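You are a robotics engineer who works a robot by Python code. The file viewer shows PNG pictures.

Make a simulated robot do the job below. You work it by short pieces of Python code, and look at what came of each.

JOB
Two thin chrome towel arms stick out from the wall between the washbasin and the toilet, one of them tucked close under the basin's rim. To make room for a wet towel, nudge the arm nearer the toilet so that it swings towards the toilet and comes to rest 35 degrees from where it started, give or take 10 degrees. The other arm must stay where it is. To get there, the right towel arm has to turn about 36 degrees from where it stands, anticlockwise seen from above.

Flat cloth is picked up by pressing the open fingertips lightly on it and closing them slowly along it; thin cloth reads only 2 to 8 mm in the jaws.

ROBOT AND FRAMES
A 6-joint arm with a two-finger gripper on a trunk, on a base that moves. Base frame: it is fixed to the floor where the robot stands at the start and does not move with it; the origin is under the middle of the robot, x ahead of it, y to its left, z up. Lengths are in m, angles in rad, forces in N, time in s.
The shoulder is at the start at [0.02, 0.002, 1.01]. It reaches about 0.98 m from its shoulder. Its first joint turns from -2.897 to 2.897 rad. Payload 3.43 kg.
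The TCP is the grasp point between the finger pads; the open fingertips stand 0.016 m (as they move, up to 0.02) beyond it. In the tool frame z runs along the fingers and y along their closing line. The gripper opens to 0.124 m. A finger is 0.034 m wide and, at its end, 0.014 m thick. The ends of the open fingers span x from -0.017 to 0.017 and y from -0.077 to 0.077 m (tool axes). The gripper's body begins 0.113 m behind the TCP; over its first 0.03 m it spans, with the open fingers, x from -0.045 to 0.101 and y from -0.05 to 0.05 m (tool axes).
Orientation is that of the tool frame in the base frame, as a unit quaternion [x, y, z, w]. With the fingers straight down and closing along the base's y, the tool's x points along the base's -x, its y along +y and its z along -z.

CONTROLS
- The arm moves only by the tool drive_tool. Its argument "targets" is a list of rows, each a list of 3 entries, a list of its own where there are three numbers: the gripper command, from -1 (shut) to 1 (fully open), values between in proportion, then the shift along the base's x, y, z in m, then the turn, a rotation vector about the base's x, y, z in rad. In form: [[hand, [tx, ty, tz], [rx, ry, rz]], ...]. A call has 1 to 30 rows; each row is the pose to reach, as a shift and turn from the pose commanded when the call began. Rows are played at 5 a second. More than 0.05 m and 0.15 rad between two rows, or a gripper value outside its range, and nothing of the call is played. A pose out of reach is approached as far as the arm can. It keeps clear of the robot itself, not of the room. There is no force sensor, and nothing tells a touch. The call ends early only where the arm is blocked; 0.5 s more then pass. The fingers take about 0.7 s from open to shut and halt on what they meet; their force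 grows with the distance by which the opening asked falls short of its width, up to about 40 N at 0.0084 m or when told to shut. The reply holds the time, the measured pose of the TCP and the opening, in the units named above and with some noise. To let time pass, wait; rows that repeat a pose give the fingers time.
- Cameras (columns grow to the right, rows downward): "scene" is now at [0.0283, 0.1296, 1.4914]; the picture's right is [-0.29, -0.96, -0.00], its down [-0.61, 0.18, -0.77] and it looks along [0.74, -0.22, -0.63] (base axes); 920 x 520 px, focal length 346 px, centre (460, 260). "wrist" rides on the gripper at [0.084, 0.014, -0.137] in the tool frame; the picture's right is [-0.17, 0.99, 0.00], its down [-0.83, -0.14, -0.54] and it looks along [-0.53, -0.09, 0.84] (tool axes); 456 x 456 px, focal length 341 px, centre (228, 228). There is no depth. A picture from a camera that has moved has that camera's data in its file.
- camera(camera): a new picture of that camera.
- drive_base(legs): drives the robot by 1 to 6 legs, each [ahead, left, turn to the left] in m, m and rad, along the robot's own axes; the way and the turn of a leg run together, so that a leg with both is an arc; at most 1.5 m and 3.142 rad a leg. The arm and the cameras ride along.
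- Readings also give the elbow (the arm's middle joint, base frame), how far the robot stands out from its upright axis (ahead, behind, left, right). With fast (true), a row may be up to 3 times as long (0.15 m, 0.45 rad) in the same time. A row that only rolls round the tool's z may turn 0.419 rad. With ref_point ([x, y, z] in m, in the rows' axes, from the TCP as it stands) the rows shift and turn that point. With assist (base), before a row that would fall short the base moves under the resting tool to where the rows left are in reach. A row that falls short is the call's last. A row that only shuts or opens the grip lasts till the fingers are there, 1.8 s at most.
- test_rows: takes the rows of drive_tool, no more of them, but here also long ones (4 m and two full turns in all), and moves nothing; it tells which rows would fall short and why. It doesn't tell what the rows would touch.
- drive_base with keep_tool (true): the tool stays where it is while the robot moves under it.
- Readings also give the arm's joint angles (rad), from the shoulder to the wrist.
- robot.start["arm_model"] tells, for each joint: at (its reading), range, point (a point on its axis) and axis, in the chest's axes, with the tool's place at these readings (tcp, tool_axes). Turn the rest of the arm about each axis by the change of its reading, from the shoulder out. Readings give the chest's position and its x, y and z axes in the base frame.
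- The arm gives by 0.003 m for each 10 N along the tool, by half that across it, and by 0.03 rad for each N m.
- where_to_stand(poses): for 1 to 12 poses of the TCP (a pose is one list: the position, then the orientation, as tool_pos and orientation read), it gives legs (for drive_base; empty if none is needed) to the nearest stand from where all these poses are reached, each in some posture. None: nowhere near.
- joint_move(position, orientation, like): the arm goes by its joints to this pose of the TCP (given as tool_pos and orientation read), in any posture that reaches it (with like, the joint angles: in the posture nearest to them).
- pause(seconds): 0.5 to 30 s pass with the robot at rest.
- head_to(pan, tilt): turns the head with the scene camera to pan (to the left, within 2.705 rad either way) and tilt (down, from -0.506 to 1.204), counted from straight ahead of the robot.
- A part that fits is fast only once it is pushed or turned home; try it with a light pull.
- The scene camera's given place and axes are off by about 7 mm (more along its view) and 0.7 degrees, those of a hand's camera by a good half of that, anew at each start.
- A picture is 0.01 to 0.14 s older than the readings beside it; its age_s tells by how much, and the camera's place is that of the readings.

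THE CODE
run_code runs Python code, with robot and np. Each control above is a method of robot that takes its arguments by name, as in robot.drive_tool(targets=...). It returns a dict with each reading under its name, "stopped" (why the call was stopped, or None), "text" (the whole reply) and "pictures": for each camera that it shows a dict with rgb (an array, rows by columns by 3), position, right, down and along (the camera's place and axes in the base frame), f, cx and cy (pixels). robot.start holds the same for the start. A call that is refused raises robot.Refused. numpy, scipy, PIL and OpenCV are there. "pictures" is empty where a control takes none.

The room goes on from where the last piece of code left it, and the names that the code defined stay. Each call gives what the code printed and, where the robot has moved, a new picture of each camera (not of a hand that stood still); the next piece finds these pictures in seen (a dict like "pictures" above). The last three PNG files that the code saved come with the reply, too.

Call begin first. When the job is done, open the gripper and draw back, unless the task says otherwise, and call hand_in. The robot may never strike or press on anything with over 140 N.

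Request:
begin()

```text
The code runs in /workdir/runs/start0.
time_s: 0.0
tool_pos: [0.2654, -0.3418, 0.9856]
orientation: [0.0, 1.0, 0.001, 0.0]
gripper_width: 0.1239
joint angles: [0.949, 0.045, 0.0, 1.895, 0.0, 1.203, -0.953]
elbow: [0.0511, -0.0435, 1.3475]
robot x, y, heading: [-0.0002, -0.0001, -0.002]
stands out: [0.32, 0.337, 0.378, 0.421]
chest position: [0.0003, 0.0027, 1.0113]
chest axes: [[1.0, -0.0036, 0.0004], [0.0036, 1.0, 0.0003], [-0.0004, -0.0003, 1.0]]
head pan, tilt: [-0.286, 0.684]
at 0 s; pictures: scene, wrist
```

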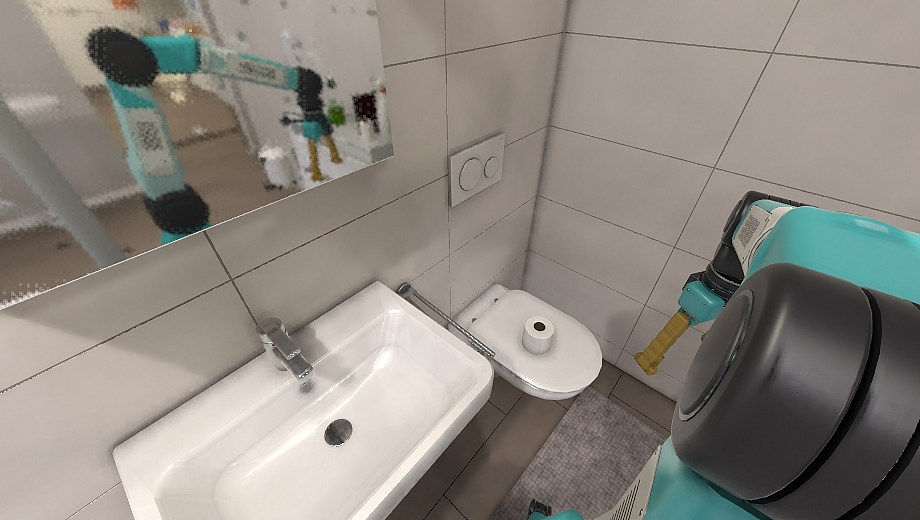

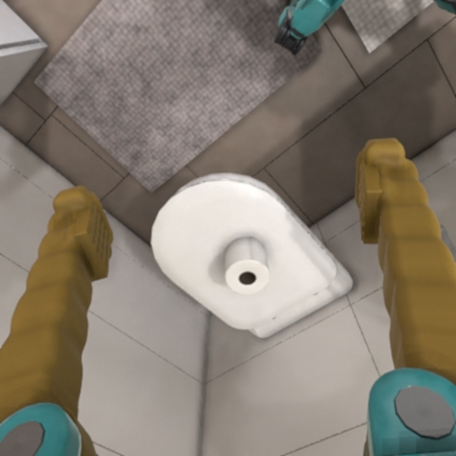

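```python
from PIL import Image
import cv2
s=robot.start
print(s.keys())
for k,v in s['pictures'].items():
    print(k,{a:b for a,b in v.items() if a!='rgb'})
print(s['arm_model'])
im=Image.fromarray(s['pictures']['scene']['rgb'])
im.crop((370,250,530,400)).resize((1120,1050),Image.BICUBIC).save('a.png')
```

```text
dict_keys(['stopped', 'text', 'time_s', 'tool_pos', 'orientation', 'gripper_width', 'joint angles', 'elbow', 'robot x, y, heading', 'stands out', 'chest position', 'chest axes', 'head pan, tilt', 'pictures', 'arm_model'])
scene {'position': array([0.0283, 0.1296, 1.4914]), 'right': array([-2.864e-01, -9.581e-01, -4.000e-04]), 'down': array([-0.6059,  0.1814, -0.7746]), 'along': array([ 0.7422, -0.2216, -0.6325]), 'f': 345.5, 'cx': 460.0, 'cy': 260.0, 'age_s': 0.016}
wrist {'position': array([ 0.1799, -0.3275,  1.1223]), 'right': array([1.658e-01, 9.861e-01, 6.000e-04]), 'down': array([ 0.8312, -0.1401,  0.5381]), 'along': array([ 0.5307, -0.0886, -0.8429]), 'f': 340.6, 'cx': 228.0, 'cy': 228.0, 'age_s': 0.02}
{'at': [0.94928, 0.04555, 0.0, 1.8956, -0.00052, 1.20271, -0.95243], 'range': [[-2.86234, 2.86234], [-1.46608, 2.05949], [0.0, 0.0], [0.03491, 2.56563], [-2.86234, 2.86234], [-2.00713, 2.00713], [-3.00197, 3.00197]], 'point': [[0.0201, 0.0, -0.1691], [0.0202, 0.0001, -0.0016], [0.0229, -0.0037, 0.0998], [0.0514, -0.0432, 0.3347], [0.1257, -0.147, 0.326], [0.2665, -0.3437, 0.232], [0.2664, -0.3436, 0.162]], 'axis': [[-0.0004, -0.0003, -1.0], [0.813, 0.5823, -0.0005], [0.0, 0.0, 0.0], [0.813, 0.5823, -0.0005], [0.5427, -0.758, -0.362], [0.8128, 0.5825, -0.0011], [-0.0021, 0.0012, -1.0]], 'slides': [False, False, False, False, False, False, False], 'tcp': [0.266, -0.3434, -0.028], 'tool_axes': [[-1.0, -0.0034, 0.0021], [-0.0034, 1.0, 0.0012], [-0.0021, 0.0012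, -1.0]]}
at 0 s; pictures: a.png
```

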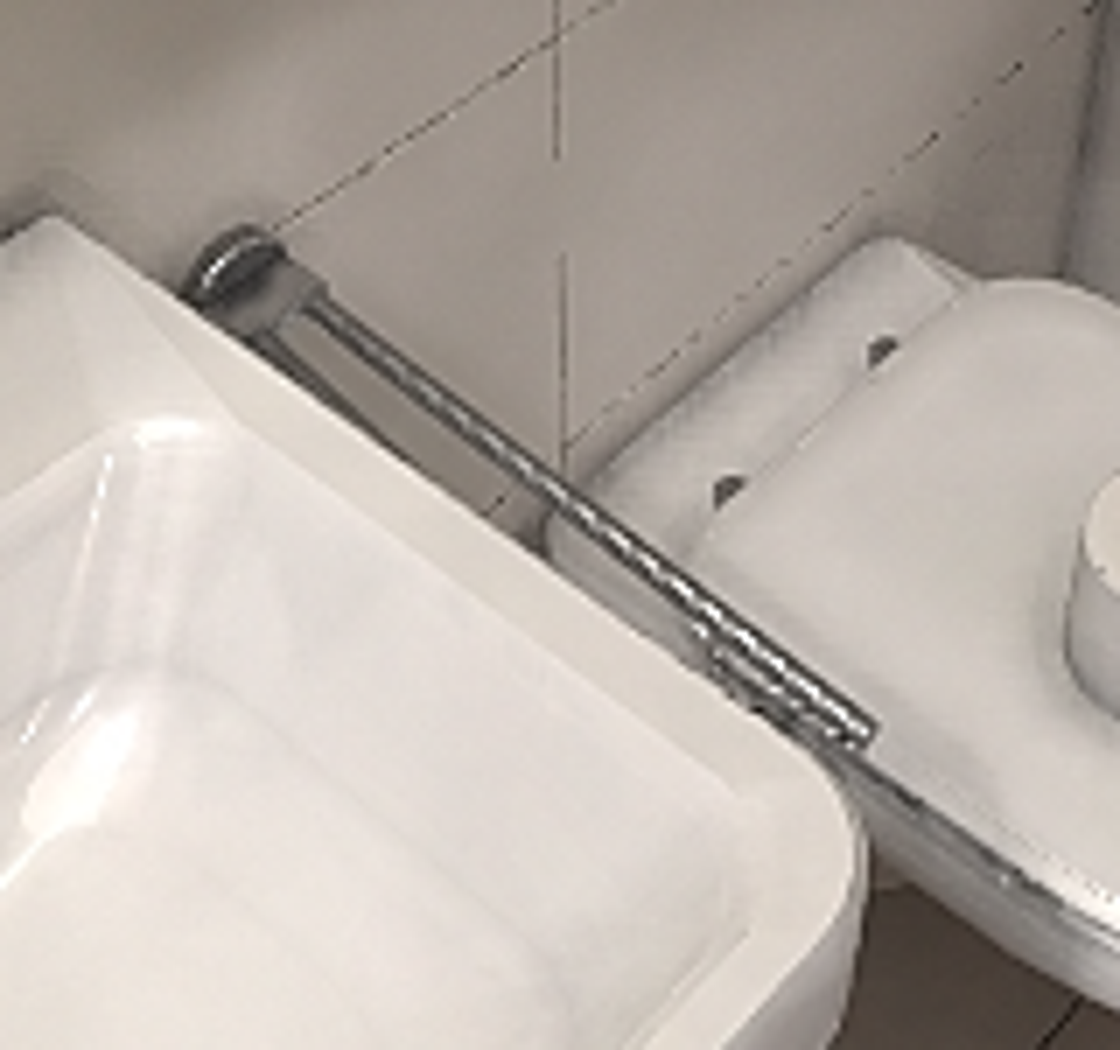

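```python
from scipy.spatial.transform import Rotation as Rot
def ray(p,u,v):
    d=p['along']+p['right']*(u-p['cx'])/p['f']+p['down']*(v-p['cy'])/p['f']
    return np.array(p['position']),d/np.linalg.norm(d)
def onz(p,u,v,z):
    o,d=ray(p,u,v); return o+d*(z-o[2])/d[2]
def proj(p,X):
    d=np.array(X)-p['position']; z=d@p['along']
    return np.array([p['cx']+p['f']*(d@p['right'])/z,p['cy']+p['f']*(d@p['down'])/z])
S0=s['pictures']['scene']
for uv in [(113,447),(378,281),(490,365),(404,290),(494,355)]:
    print(uv,onz(S0,*uv,0.85).round(3),onz(S0,*uv,0.8).round(3))
last=s
def show(r):
    print({k:r[k] for k in ['stopped','time_s','tool_pos','orientation','gripper_width','joint angles','elbow']})
cmdp=np.array(s['tool_pos']); cmdR=Rot.from_quat(s['orientation'])
def rows_to(p,R=None,g=1,step=0.03,astep=0.1):
    dp=np.array(p)-cmdp
    rv=np.zeros(3) if R is None else (R*cmdR.inv()).as_rotvec()
    n=max(1,int(np.ceil(max(np.linalg.norm(dp)/step,np.linalg.norm(rv)/astep))))
    return [[g,(dp*i/n).tolist(),(rv*i/n).tolist()] for i in range(1,n+1)]
def go(p,R=None,g=1,step=0.03,astep=0.1):
    global cmdp,cmdR,last
    rows=rows_to(p,R,g,step,astep)
    r=robot.drive_tool(targets=rows); last=r
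    cmdp=np.array(p,float)
    if R is not None: cmdR=R
    show(r); return r
r=go([0.2654,-0.3418,1.06])
print(robot.test_rows(targets=rows_to([0.40,-0.12,1.06]))['text'])
r=go([0.40,-0.12,1.06])
```

```text
(113, 447) [0.457 0.641 0.85 ] [0.49  0.681 0.8  ]
(378, 281) [0.758 0.145 0.85 ] [0.815 0.147 0.8  ]
(490, 365) [ 0.422 -0.055  0.85 ] [ 0.453 -0.069  0.8  ]
(404, 290) [0.703 0.083 0.85 ] [0.756 0.08  0.8  ]
(494, 355) [ 0.444 -0.072  0.85 ] [ 0.476 -0.088  0.8  ]
{'stopped': None, 'time_s': 1.6, 'tool_pos': [0.2609, -0.3412, 1.0576], 'orientation': [0.002, 1.0, 0.0, -0.001], 'gripper_width': 0.1239, 'joint angles': [0.963, 0.007, 0.0, 1.744, 0.0, 1.393, -0.967], 'elbow': [0.0419, -0.0265, 1.3474]}
every row is in reach
{'stopped': None, 'time_s': 4.2, 'tool_pos': [0.3994, -0.121, 1.0595], 'orientation': [0.0, 1.0, 0.001, 0.001], 'gripper_width': 0.1239, 'joint angles': [0.318, -0.058, 0.0, 1.808, 0.002, 1.393, -0.321], 'elbow': [0.0366, -0.0011, 1.3528]}
at 4 s; pictures: scene, wrist
```

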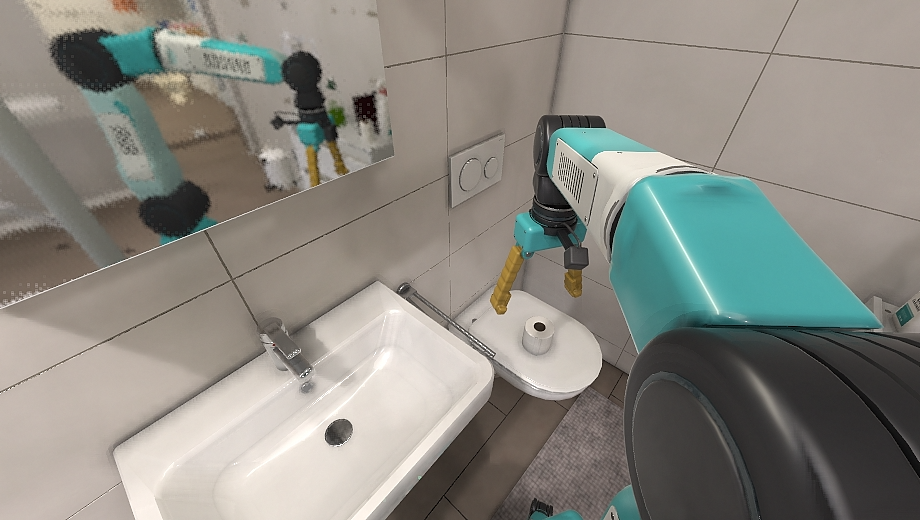

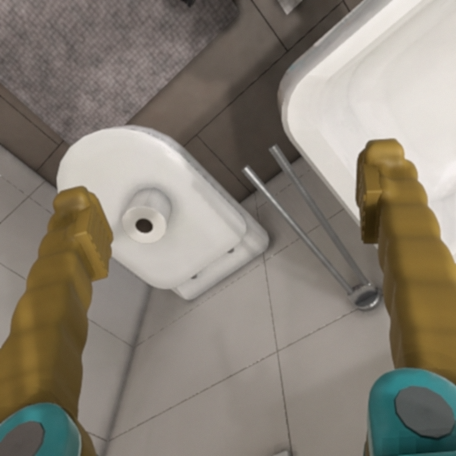

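```python
W1=seen['wrist']; S1=seen['scene']
def crop(p,box,name,k=5):
    im=Image.fromarray(p['rgb']).crop(box); im=im.resize((im.width*k,im.height*k),Image.BICUBIC)
    a=np.array(im).copy()
    for u in range((box[0]//20+1)*20,box[2],20):
        x=int((u-box[0]+0.5)*k); cv2.line(a,(x,0),(x,12),(255,0,0),1); cv2.putText(a,str(u),(x-14,26),0,0.45,(255,0,0),1)
    for v in range((box[1]//20+1)*20,box[3],20):
        y=int((v-box[1]+0.5)*k); cv2.line(a,(0,y),(12,y),(255,0,0),1); cv2.putText(a,str(v),(14,y+4),0,0.45,(255,0,0),1)
    Image.fromarray(a).save(name)
crop(W1,(220,130,400,330),'a.png')
print({a:b for a,b in W1.items() if a!='rgb'})
r=go([0.46,0.0,1.02])
```

```text
{'position': array([ 0.3153, -0.1073,  1.1974]), 'right': array([0.165 , 0.9863, 0.0029]), 'down': array([ 0.8309, -0.1406,  0.5385]), 'along': array([ 0.5314, -0.0864, -0.8427]), 'f': 340.6, 'cx': 228.0, 'cy': 228.0, 'age_s': 0.027}
{'stopped': None, 'time_s': 5.7, 'tool_pos': [0.4552, 0.0056, 1.0157], 'orientation': [0.001, 1.0, -0.002, 0.0], 'gripper_width': 0.1239, 'joint angles': [-0.007, 0.073, 0.0, 1.778, 0.0, 1.293, 0.003], 'elbow': [0.0813, 0.001, 1.3467]}
at 6 s; pictures: scene, wrist, a.png
```

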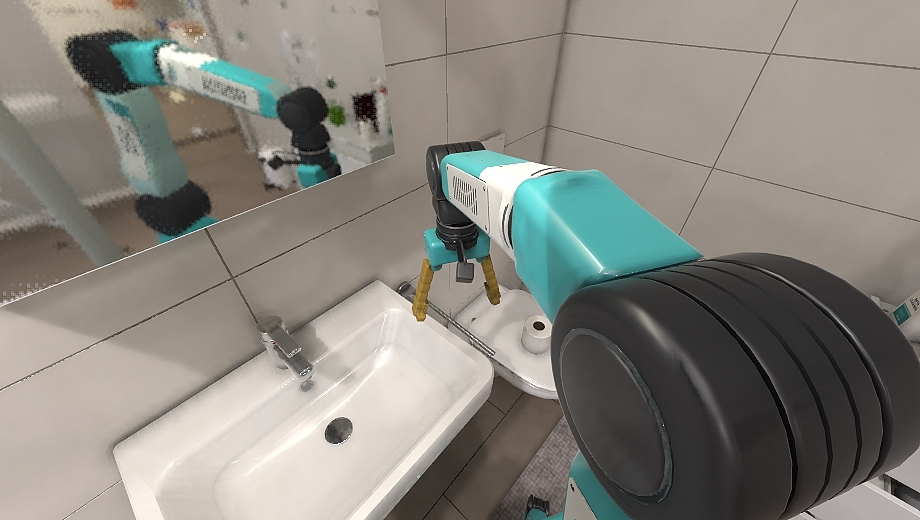

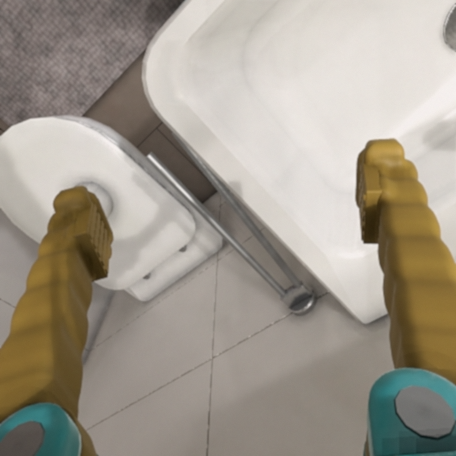

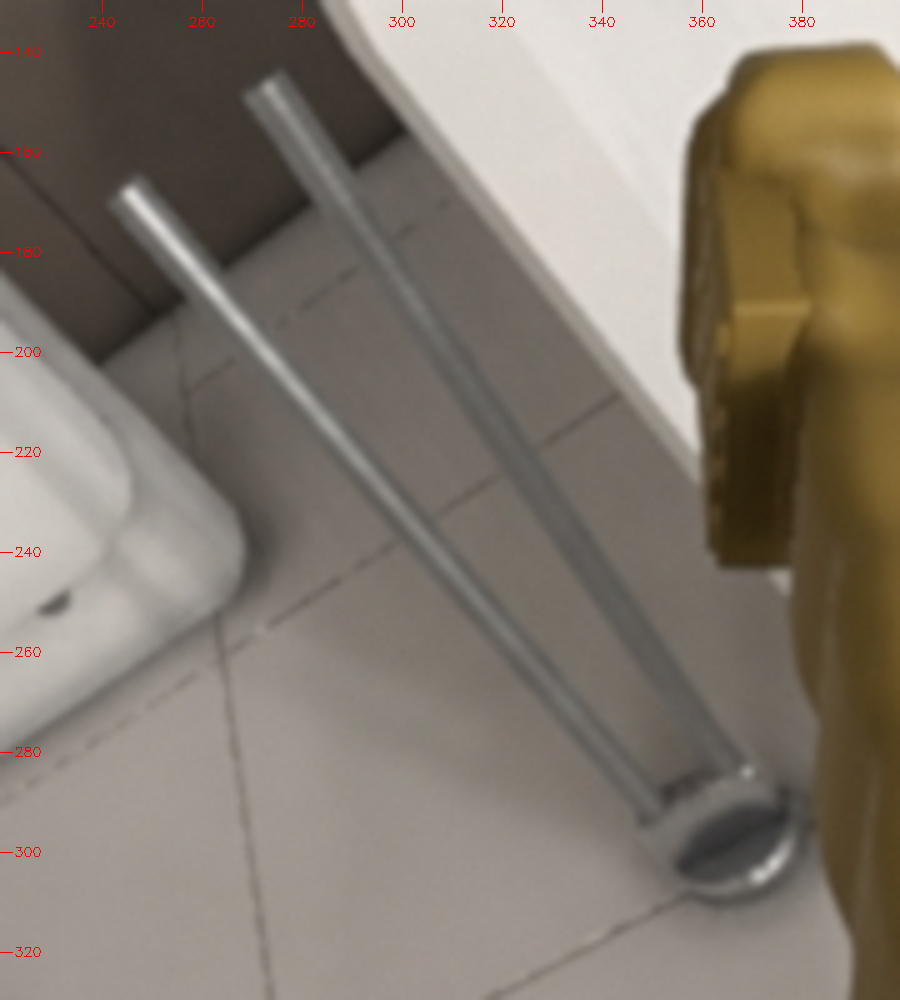

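```python
W2=seen['wrist']; S2=seen['scene']
print({a:b for a,b in W2.items() if a!='rgb'})
crop(W2,(130,130,330,330),'a.png')
r=robot.pause(seconds=0.5); show(r)
def tri(obs):
    A=np.zeros((3,3));b=np.zeros(3)
    for p,u,v in obs:
        o,d=ray(p,u,v);M=np.eye(3)-np.outer(d,d);A+=M;b+=M@o
    X=np.linalg.solve(A,b)
    return X.round(4),[ (proj(p,X)-[u,v]).round(1).tolist() for p,u,v in obs]
print(tri([(W1,244.5,167),(W2,150,154)]))
print(tri([(W1,244.5,167),(W2,150,154),(S0,494,355)]))
print(tri([(W1,350,291),(W2,285,294)]))
print(tri([(W1,350,291),(W2,285,294),(S0,414,292)]))
```

```text
{'position': array([0.3716, 0.0204, 1.1536]), 'right': array([ 0.1664,  0.9861, -0.0026]), 'down': array([ 0.8308, -0.1388,  0.539 ]), 'along': array([ 0.5311, -0.0918, -0.8423]), 'f': 340.6, 'cx': 228.0, 'cy': 228.0, 'age_s': 0.03}
{'stopped': None, 'time_s': 6.2, 'tool_pos': [0.4587, -0.0006, 1.0142], 'orientation': [-0.002, 1.0, 0.003, -0.001], 'gripper_width': 0.1239, 'joint angles': [0.01, 0.075, 0.0, 1.777, 0.002, 1.292, -0.014], 'elbow': [0.0849, 0.002, 1.3467]}
(array([ 0.5183, -0.114 ,  0.7066]), [[0.1, -0.7], [-0.1, 0.8]])
(array([ 0.511 , -0.109 ,  0.7348]), [[3.7, 1.6], [-2.3, 2.6], [1.2, 2.2]])
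(array([0.794 , 0.0476, 0.7203]), [[0.0, 0.0], [0.0, -0.1]])
(array([0.7924, 0.0467, 0.7309]), [[1.3, 3.4], [0.3, 3.7], [0.9, 4.0]])
at 6 s; pictures: scene, wrist, a.png
```

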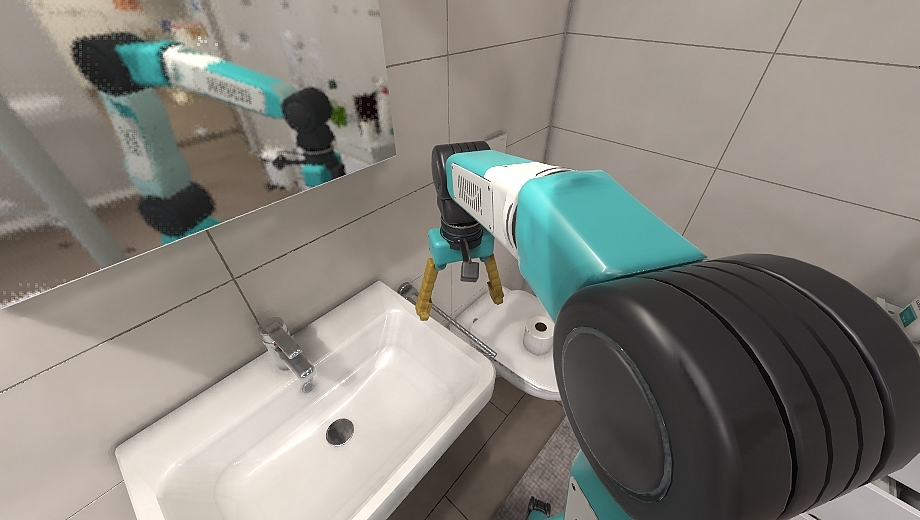

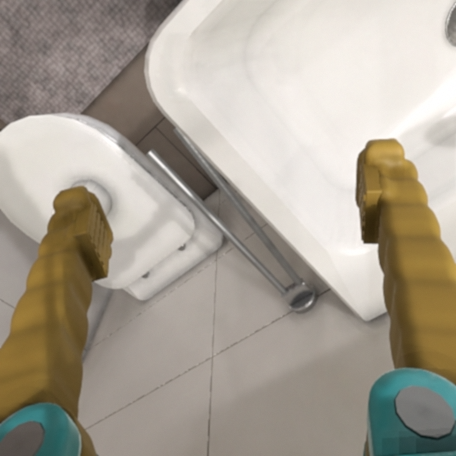

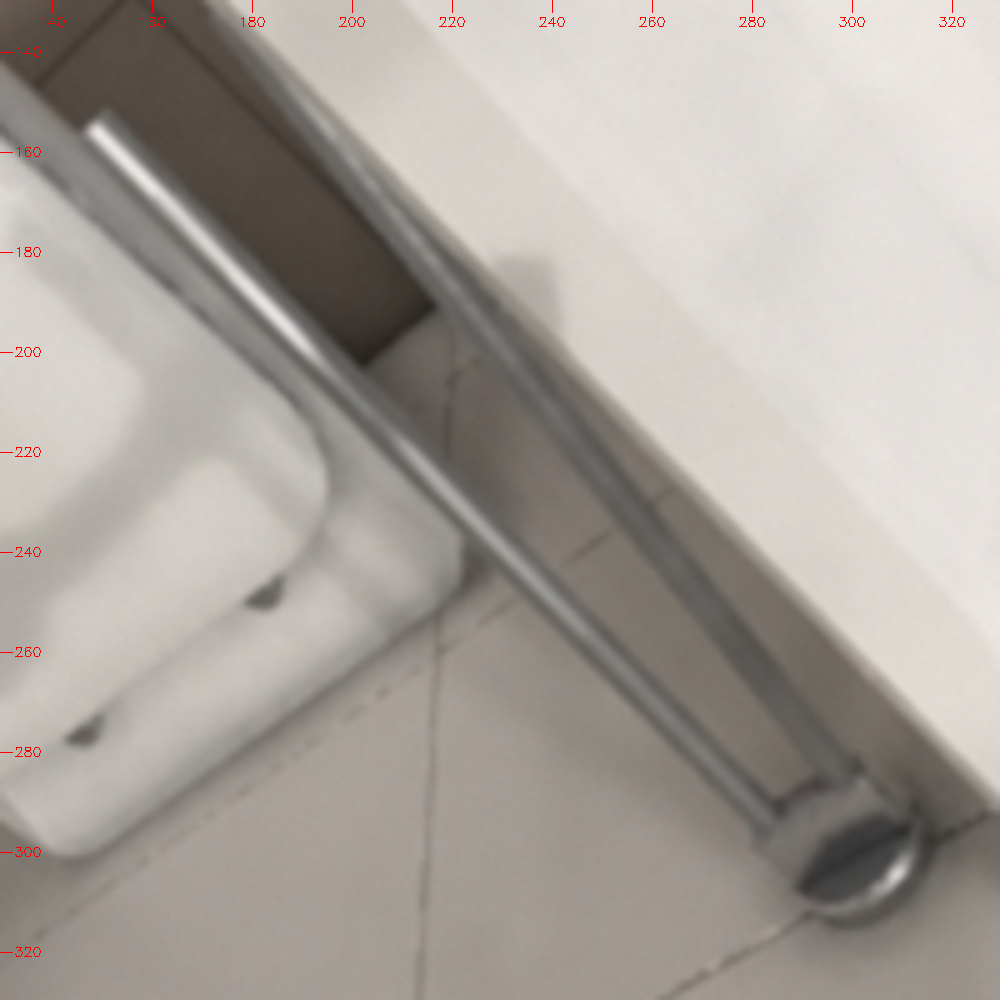

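```python
W2=seen['wrist']
R0=Rot.from_quat([0,1,0,0])
def yawR(deg): return Rot.from_euler('z',deg,degrees=True)*R0
def snap():
    r=robot.pause(seconds=1.5); show(r)
    return robot.camera(camera='wrist')['pictures']['wrist']
go([0.50,-0.14,0.98],yawR(30))
W3=snap()
Image.fromarray(W3['rgb']).resize((912,912),Image.BICUBIC).save('a.png')
go([0.50,-0.20,0.90],yawR(30),step=0.02)
W4=snap()
Image.fromarray(W4['rgb']).resize((912,912),Image.BICUBIC).save('b.png')
```

```text
{'stopped': None, 'time_s': 8.1, 'tool_pos': [0.5005, -0.138, 0.9805], 'orientation': [-0.258, 0.966, -0.001, -0.002], 'gripper_width': 0.1239, 'joint angles': [0.288, 0.281, 0.0, 1.613, -0.002, 1.248, -0.817], 'elbow': [0.14, -0.0325, 1.3263]}
{'stopped': None, 'time_s': 9.6, 'tool_pos': [0.5085, -0.1445, 0.979], 'orientation': [-0.259, 0.966, 0.0, -0.001], 'gripper_width': 0.1239, 'joint angles': [0.281, 0.288, 0.0, 1.606, -0.003, 1.25, -0.805], 'elbow': [0.1482, -0.0417, 1.3238]}
{'stopped': None, 'time_s': 11.4, 'tool_pos': [0.4977, -0.2017, 0.8954], 'orientation': [-0.259, 0.966, 0.001, -0.002], 'gripper_width': 0.1239, 'joint angles': [0.394, 0.403, 0.0, 1.669, -0.003, 1.075, -0.922], 'elbow': [0.1751, -0.0654, 1.3065]}
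{'stopped': None, 'time_s': 12.9, 'tool_pos': [0.4993, -0.198, 0.8986], 'orientation': [-0.258, 0.966, 0.0, -0.001], 'gripper_width': 0.1239, 'joint angles': [0.391, 0.398, 0.0, 1.67, -0.003, 1.073, -0.916], 'elbow': [0.1757, -0.0642, 1.3075]}
at 13 s; pictures: scene, wrist, a.png, b.png
```

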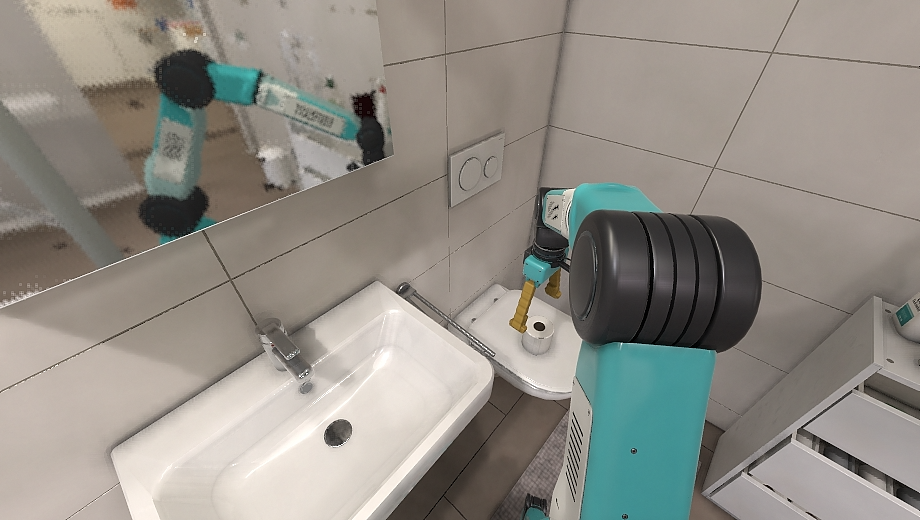

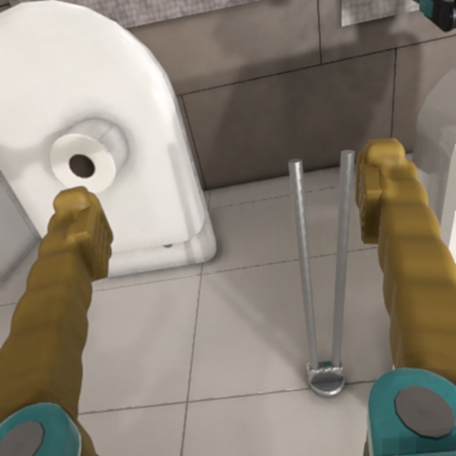

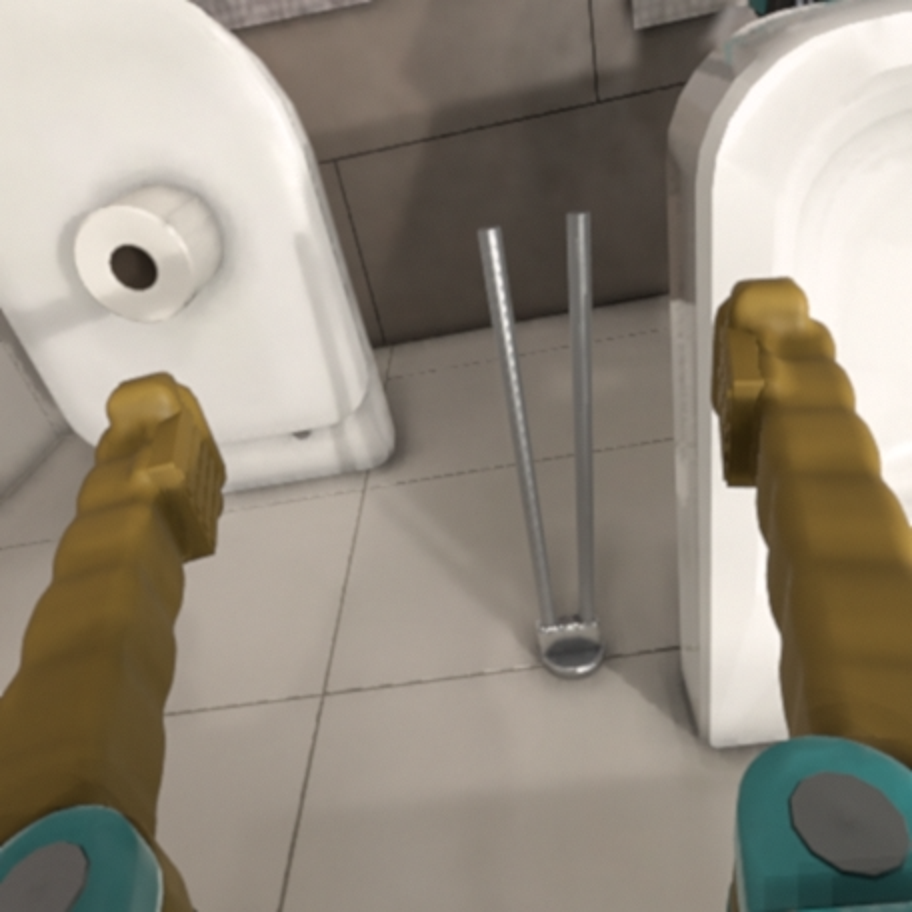

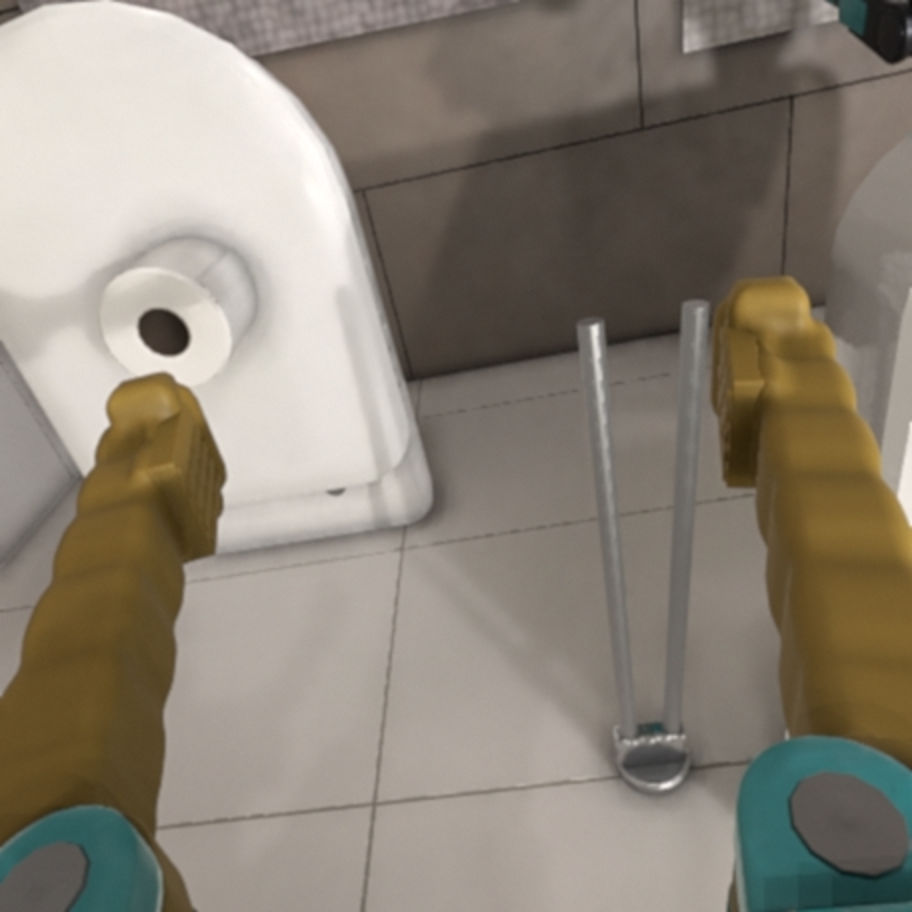

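```python
h=lambda u,v:(u/2-0.25,v/2-0.25)
print('Rtip',tri([(W1,244.8,167),(W2,149.5,152),(W3,*h(489,230)),(W4,*h(591,325))]))
print('Rtip',tri([(W3,*h(489,230)),(W4,*h(591,325))]))
print('Ltip',tri([(W1,272,145.5),(W3,*h(578,214)),(W4,*h(696,307))]))
print('Rroot',tri([(W1,350,291),(W2,286,292),(W3,*h(548,624)),(W4,*h(628,735))]))
print('Lroot',tri([(W1,366,283),(W3,*h(586,620)),(W4,*h(673,731))]))
print('basin corner',tri([(W2,366,320),(W3,*h(714,747)),(S0,378,281)]))
for i in range(8):
    r=robot.pause(seconds=0.5); print(r['time_s'],r['tool_pos'],r['chest position'],r['robot x, y, heading'])
```

```text
Rtip (array([ 0.5181, -0.1173,  0.7069]), [[-2.3, -0.5], [0.7, 0.6], [2.9, 0.7], [-0.9, 0.4]])
Rtip (array([ 0.5138, -0.1226,  0.7235]), [[0.8, -0.9], [-0.9, 1.0]])
Ltip (array([ 0.4923, -0.0716,  0.7041]), [[-1.7, -0.6], [2.9, 1.0], [-1.7, 0.7]])
Rroot (array([0.7909, 0.0449, 0.7208]), [[-1.3, -0.8], [0.0, 0.2], [2.4, 1.4], [-1.5, -0.4]])
Lroot (array([0.7761, 0.0733, 0.7204]), [[-1.6, -0.7], [3.1, 1.6], [-2.0, -0.3]])
basin corner (array([0.7715, 0.1454, 0.8238]), [[1.9, 4.4], [-0.9, 3.5], [0.9, 3.8]])
13.4 [0.4973, -0.1911, 0.8994] [-0.0048, 0.0108, 1.0086] [-0.0047, 0.006, 0.005]
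13.9 [0.5035, -0.204, 0.8977] [-0.0022, 0.0084, 1.0109] [-0.0011, 0.0079, -0.007]
14.4 [0.4992, -0.2079, 0.8989] [-0.0009, -0.0051, 1.0096] [-0.0042, -0.0048, 0.004]
14.9 [0.5044, -0.1997, 0.8974] [-0.0009, -0.0063, 1.0103] [0.0004, -0.0029, 0.001]
15.5 [0.4984, -0.2013, 0.8975] [-0.005, 0.0023, 1.0095] [-0.0026, 0.0039, -0.006]
16.0 [0.5013, -0.2005, 0.8975] [0.0026, 0.0001, 1.0105] [0.0014, 0.0025, -0.008]
16.5 [0.505, -0.2005, 0.8978] [0.003, 0.001, 1.0103] [0.0001, 0.0006, -0.002]
17.0 [0.4988, -0.1964, 0.8975] [-0.0007, 0.0064, 1.0077] [-0.0024, 0.0061, -0.005]
at 17 s; pictures: scene, wrist
```

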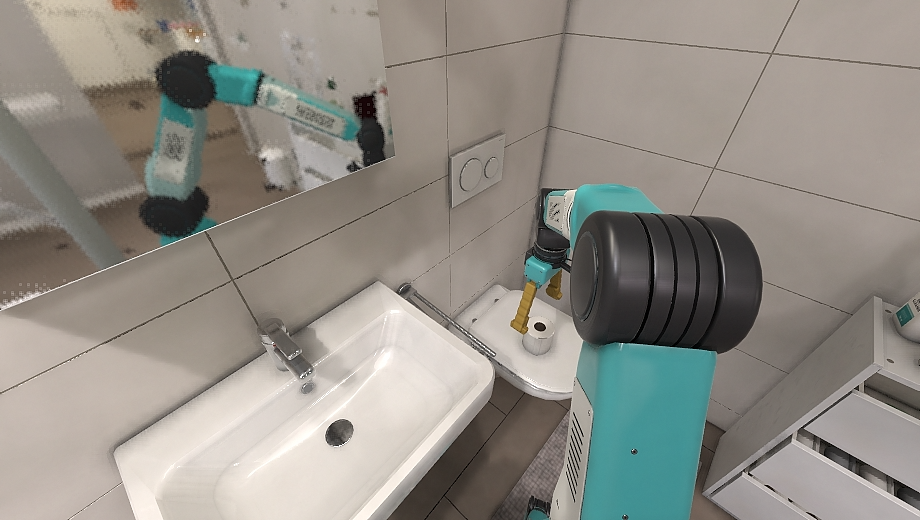

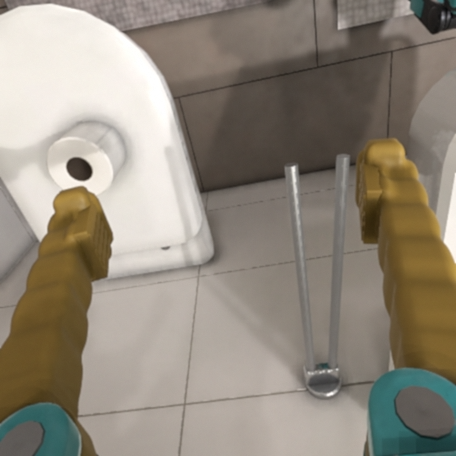

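```python
ea=np.array([np.cos(np.radians(30)),np.sin(np.radians(30)),0]); el=np.array([-ea[1],ea[0],0])
go([0.566,-0.141,0.90],yawR(30),step=0.015)
W5=snap()
go([0.566,-0.141,0.81],yawR(30),step=0.015)
W6=snap()
Image.fromarray(W5['rgb']).resize((912,912),Image.BICUBIC).save('a.png')
Image.fromarray(W6['rgb']).resize((912,912),Image.BICUBIC).save('b.png')
```

```text
{'stopped': None, 'time_s': 18.7, 'tool_pos': [0.5651, -0.1385, 0.8986], 'orientation': [-0.26, 0.966, -0.002, 0.0], 'gripper_width': 0.1239, 'joint angles': [0.246, 0.529, 0.0, 1.471, -0.003, 1.143, -0.773], 'elbow': [0.2146, -0.0489, 1.2808]}
{'stopped': None, 'time_s': 20.2, 'tool_pos': [0.5702, -0.1366, 0.8959], 'orientation': [-0.259, 0.966, 0.001, -0.003], 'gripper_width': 0.1239, 'joint angles': [0.246, 0.529, 0.0, 1.475, -0.002, 1.14, -0.773], 'elbow': [0.219, -0.0466, 1.2816]}
{'stopped': None, 'time_s': 22.0, 'tool_pos': [0.5632, -0.1384, 0.8089], 'orientation': [-0.258, 0.966, -0.001, 0.0], 'gripper_width': 0.1239, 'joint angles': [0.251, 0.639, 0.0, 1.553, -0.002, 0.948, -0.778], 'elbow': [0.2452, -0.0533, 1.2565]}
{'stopped': None, 'time_s': 23.5, 'tool_pos': [0.5628, -0.1386, 0.8081], 'orientation': [-0.26, 0.965, 0.0, -0.001], 'gripper_width': 0.1239, 'joint angles': [0.257, 0.634, 0.0, 1.562, -0.002, 0.948, -0.785], 'elbow': [0.2429, -0.0538, 1.2592]}
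at 23 s; pictures: scene, wrist, a.png, b.png
```

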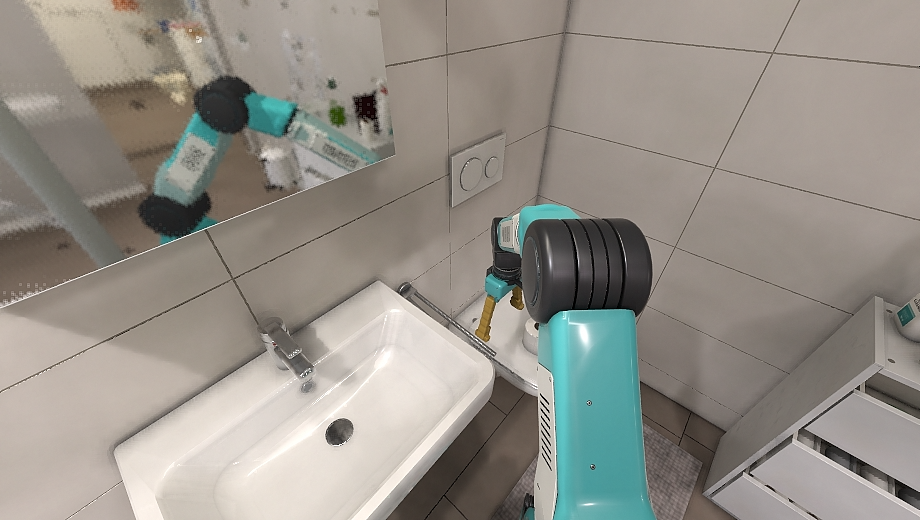

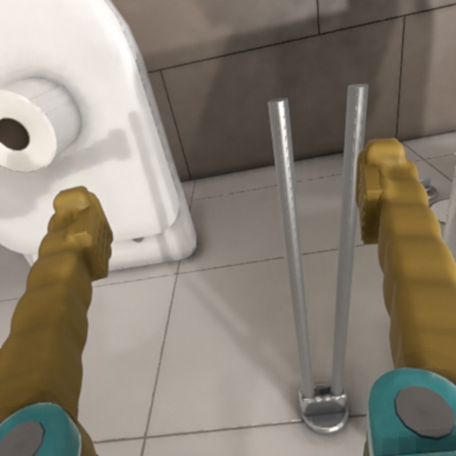

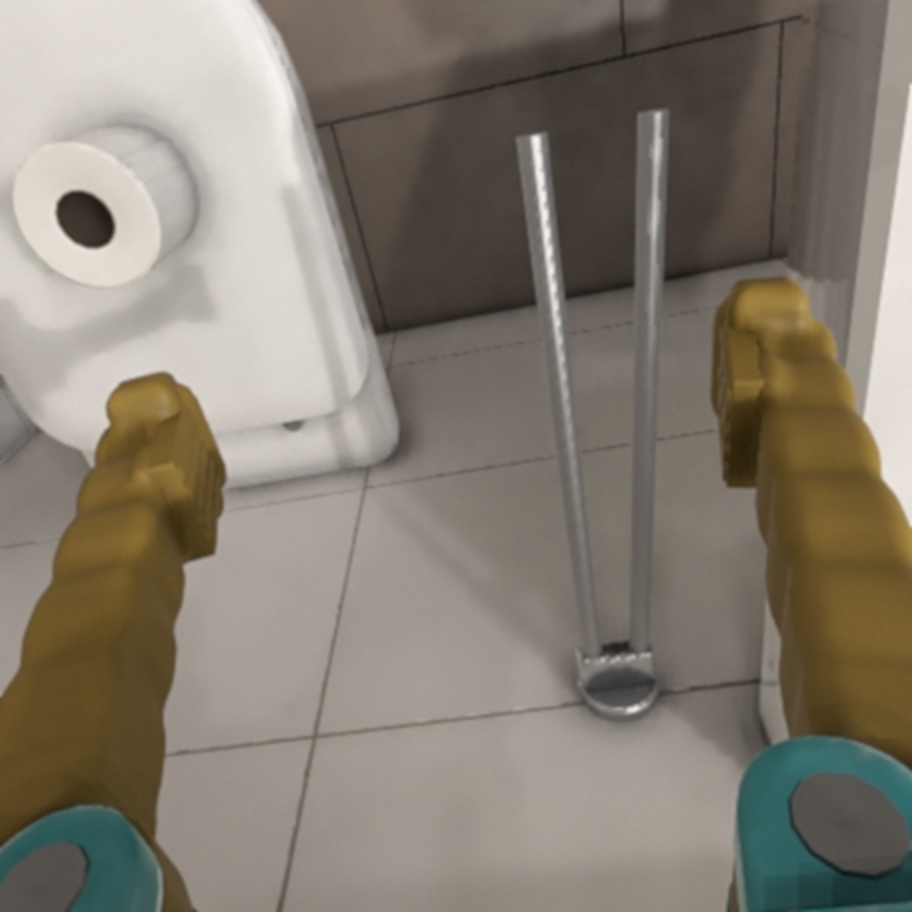

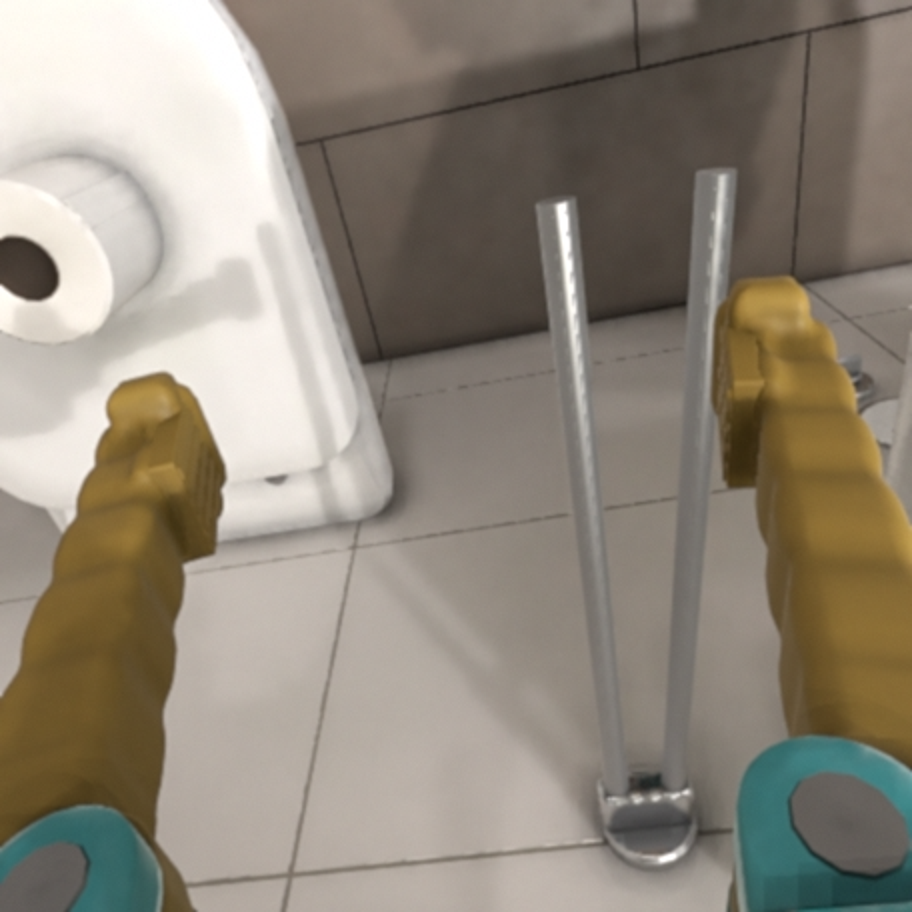

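```python
obsRt=[(W1,244.8,167),(W2,149.5,152),(W3,*h(489,230)),(W4,*h(591,325)),(W5,*h(532,136)),(W6,*h(556,205))]
obsLt=[(W1,272,145.5),(W3,*h(578,214)),(W4,*h(696,307)),(W5,*h(653,112)),(W6,*h(716,175))]
obsRr=[(W1,350,291),(W2,286,292),(W3,*h(548,624)),(W4,*h(628,735)),(W5,*h(591,655)),(W6,*h(616,792))]
obsLr=[(W1,366,283),(W3,*h(586,620)),(W4,*h(673,731)),(W5,*h(639,651)),(W6,*h(675,786))]
P={}
for n,o in dict(Rt=obsRt,Lt=obsLt,Rr=obsRr,Lr=obsLr).items():
    X,e=tri(o);P[n]=X;print(n,X,round(X@ea,4),round(X@el,4),e)
    X,e=tri(o[-3:]);print('   last3',X,round(X@ea,4),round(X@el,4),e)
for z in (0.705,0.715,0.725):
    a=onz(*obsRt[-1],z);b=onz(*obsRr[-1],z);c=onz(*obsLt[-1],z);d=onz(*obsLr[-1],z)
    print(z,[ (round(x@ea,4),round(x@el,4)) for x in (a,b,c,d)],np.degrees(np.arctan2(*(a-b)[[1,0]])),np.degrees(np.arctan2(*(c-d)[[1,0]])))
r=robot.camera(camera='wrist'); print(r.keys())
W=r['pictures']['wrist']
r2=robot.pause(seconds=0.5)
# fingertip outline from nominal geometry
cam=dict(position=np.array([0.084,0.014,-0.137]),right=Rot.from_quat(last['orientation']).inv().apply(W['right']),down=Rot.from_quat(last['orientation']).inv().apply(W['down']),along=Rot.from_quat(last['orientation']).inv().apply(W['along']),f=W['f'],cx=228,cy=228)
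a=np.array(Image.fromarray(W['rgb']).resize((912,912),Image.BICUBIC))
for sg in (1,-1):
    pts=[proj(cam,[x,sg*y,0.016])*2 for x,y in [(-.017,.062),(.017,.062),(.017,.077),(-.017,.077)]]
    cv2.polylines(a,[np.int32(pts)],True,(255,0,0),1)
Image.fromarray(a).save('a.png')
```

```text
Rt [ 0.5195 -0.118   0.7041] 0.3909 -0.3619 [[-2.7, -0.3], [0.9, 0.9], [1.9, 1.0], [-2.5, 0.3], [1.0, 1.7], [3.7, -3.3]]
   last3 [ 0.5185 -0.1196  0.7105] 0.3892 -0.3628 [[-2.6, 1.3], [0.4, 1.0], [3.3, -3.5]]
Lt [ 0.4929 -0.0719  0.7021] 0.3909 -0.3087 [[-2.0, -0.6], [2.1, 1.0], [-2.8, 0.4], [0.6, 2.5], [2.9, -2.4]]
   last3 [ 0.4922 -0.0736  0.7063] 0.3895 -0.3098 [[-2.7, 0.7], [0.6, 1.5], [3.4, -3.2]]
Rr [0.791  0.0439 0.7224] 0.707 -0.3575 [[-1.6, -0.1], [-0.4, 0.9], [1.9, 2.0], [-1.9, 0.4], [1.0, -0.1], [1.7, -3.7]]
   last3 [0.7767 0.0333 0.7361] 0.6893 -0.3595 [[-1.8, 1.5], [0.4, -0.9], [1.9, -0.9]]
Lr [0.7754 0.0715 0.7229] 0.7073 -0.3258 [[-2.1, 0.1], [2.6, 2.2], [-2.4, 0.7], [1.1, -0.4], [1.0, -2.8]]
   last3 [0.7665 0.0642 0.7319] 0.6959 -0.3277 [[-2.1, 1.4], [1.0, -0.9], [1.6, -0.9]]
0.705 [(np.float64(0.3924), np.float64(-0.3646)), (np.float64(0.7435), np.float64(-0.3574)), (np.float64(0.3915), np.float64(-0.3115)), (np.float64(0.7429), np.float64(-0.3218))] -148.81778560771613 -151.67587195750218
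0.715 [(np.float64(0.39), np.float64(-0.3657)), (np.float64(0.7265), np.float64(-0.3587)), (np.float64(0.3891), np.float64(-0.3147)), (np.float64(0.726), np.float64(-0.3246))] -148.81778560771613 -151.6758719575022
0.725 [(np.float64(0.3876), np.float64(-0.3667)), (np.float64(0.7095), np.float64(-0.3601)), (np.float64(0.3868), np.float64(-0.318)), (np.float64(0.709), np.float64(-0.3274))] -148.81778560771613 -151.6758719575022
dict_keys(['stopped', 'text', 'taken', 'pictures'])
at 24 s; pictures: scene, wrist, a.png
```

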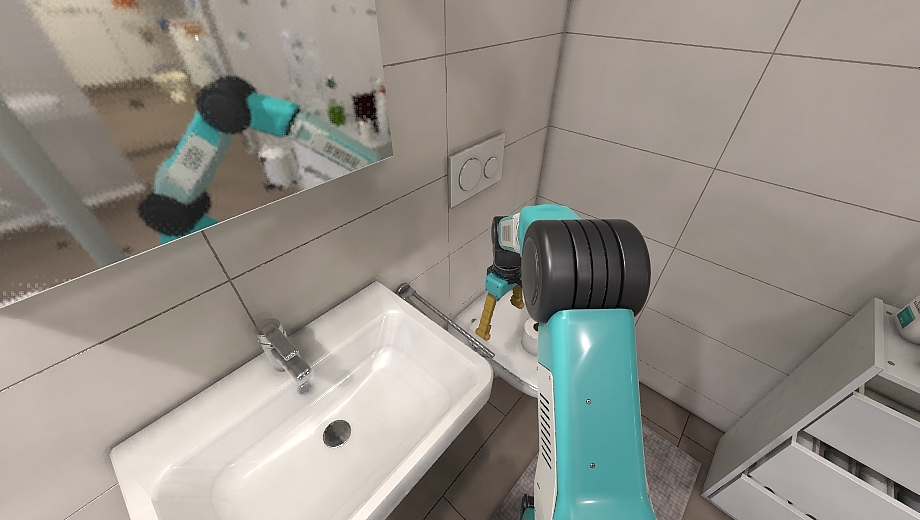

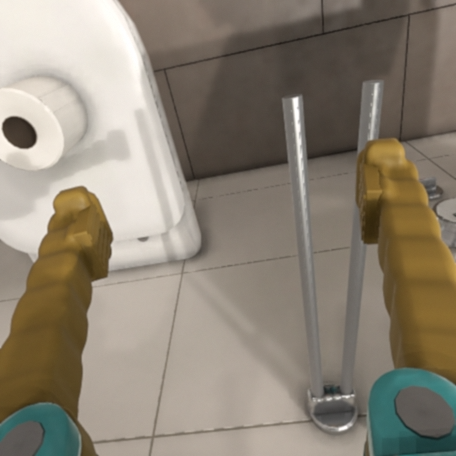

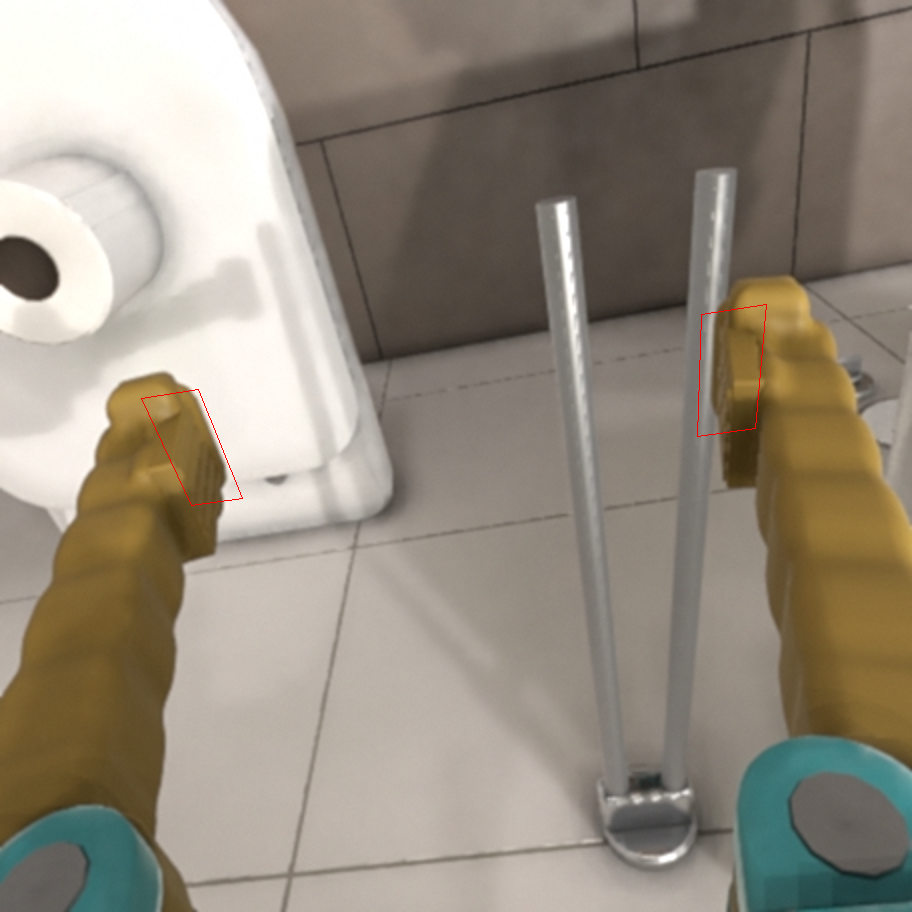

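```python
def al(a,l,z): return a*ea+l*el+np.array([0,0,z])
go(al(0.418,-0.412,0.755),yawR(30),step=0.01)
W7=snap()
Image.fromarray(W7['rgb']).resize((912,912),Image.BICUBIC).save('a.png')
H=al(0.72,-0.358,0)
def arc(th,z=0.708,l=-0.419):
    Rz=Rot.from_euler('z',th,degrees=True)
    return H+Rz.apply(al(0.418,l,z)-H), Rz*yawR(30)
rows=[]
for th in (0,10,20,30,38):
    p,R=arc(th); rows.append([1,(p-cmdp).tolist(),(R*cmdR.inv()).as_rotvec().tolist()])
print(robot.test_rows(targets=rows)['text'])
```

```text
{'stopped': None, 'time_s': 26.5, 'tool_pos': [0.5719, -0.1479, 0.7508], 'orientation': [-0.258, 0.966, -0.001, -0.002], 'gripper_width': 0.1239, 'joint angles': [0.265, 0.754, 0.0, 1.518, -0.003, 0.871, -0.798], 'elbow': [0.2683, -0.0615, 1.2311]}
{'stopped': None, 'time_s': 28.0, 'tool_pos': [0.5632, -0.1444, 0.7536], 'orientation': [-0.257, 0.966, -0.002, -0.001], 'gripper_width': 0.1239, 'joint angles': [0.264, 0.724, 0.0, 1.569, -0.003, 0.846, -0.787], 'elbow': [0.2639, -0.0604, 1.2377]}
would fall short: row 5 (row 5: the arm is stretched; short by 0.046 m and 0.14 rad; no clear posture reaches the last pose from here; it does with the base 0.2 m ahead and 0.0 to the left; it does with the tool turned by [-0.192, -0.489, 0.0] rad about the base axes; with assist the robot looks for a place from which the rows are in reach)
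at 28 s; pictures: scene, wrist, a.png
```

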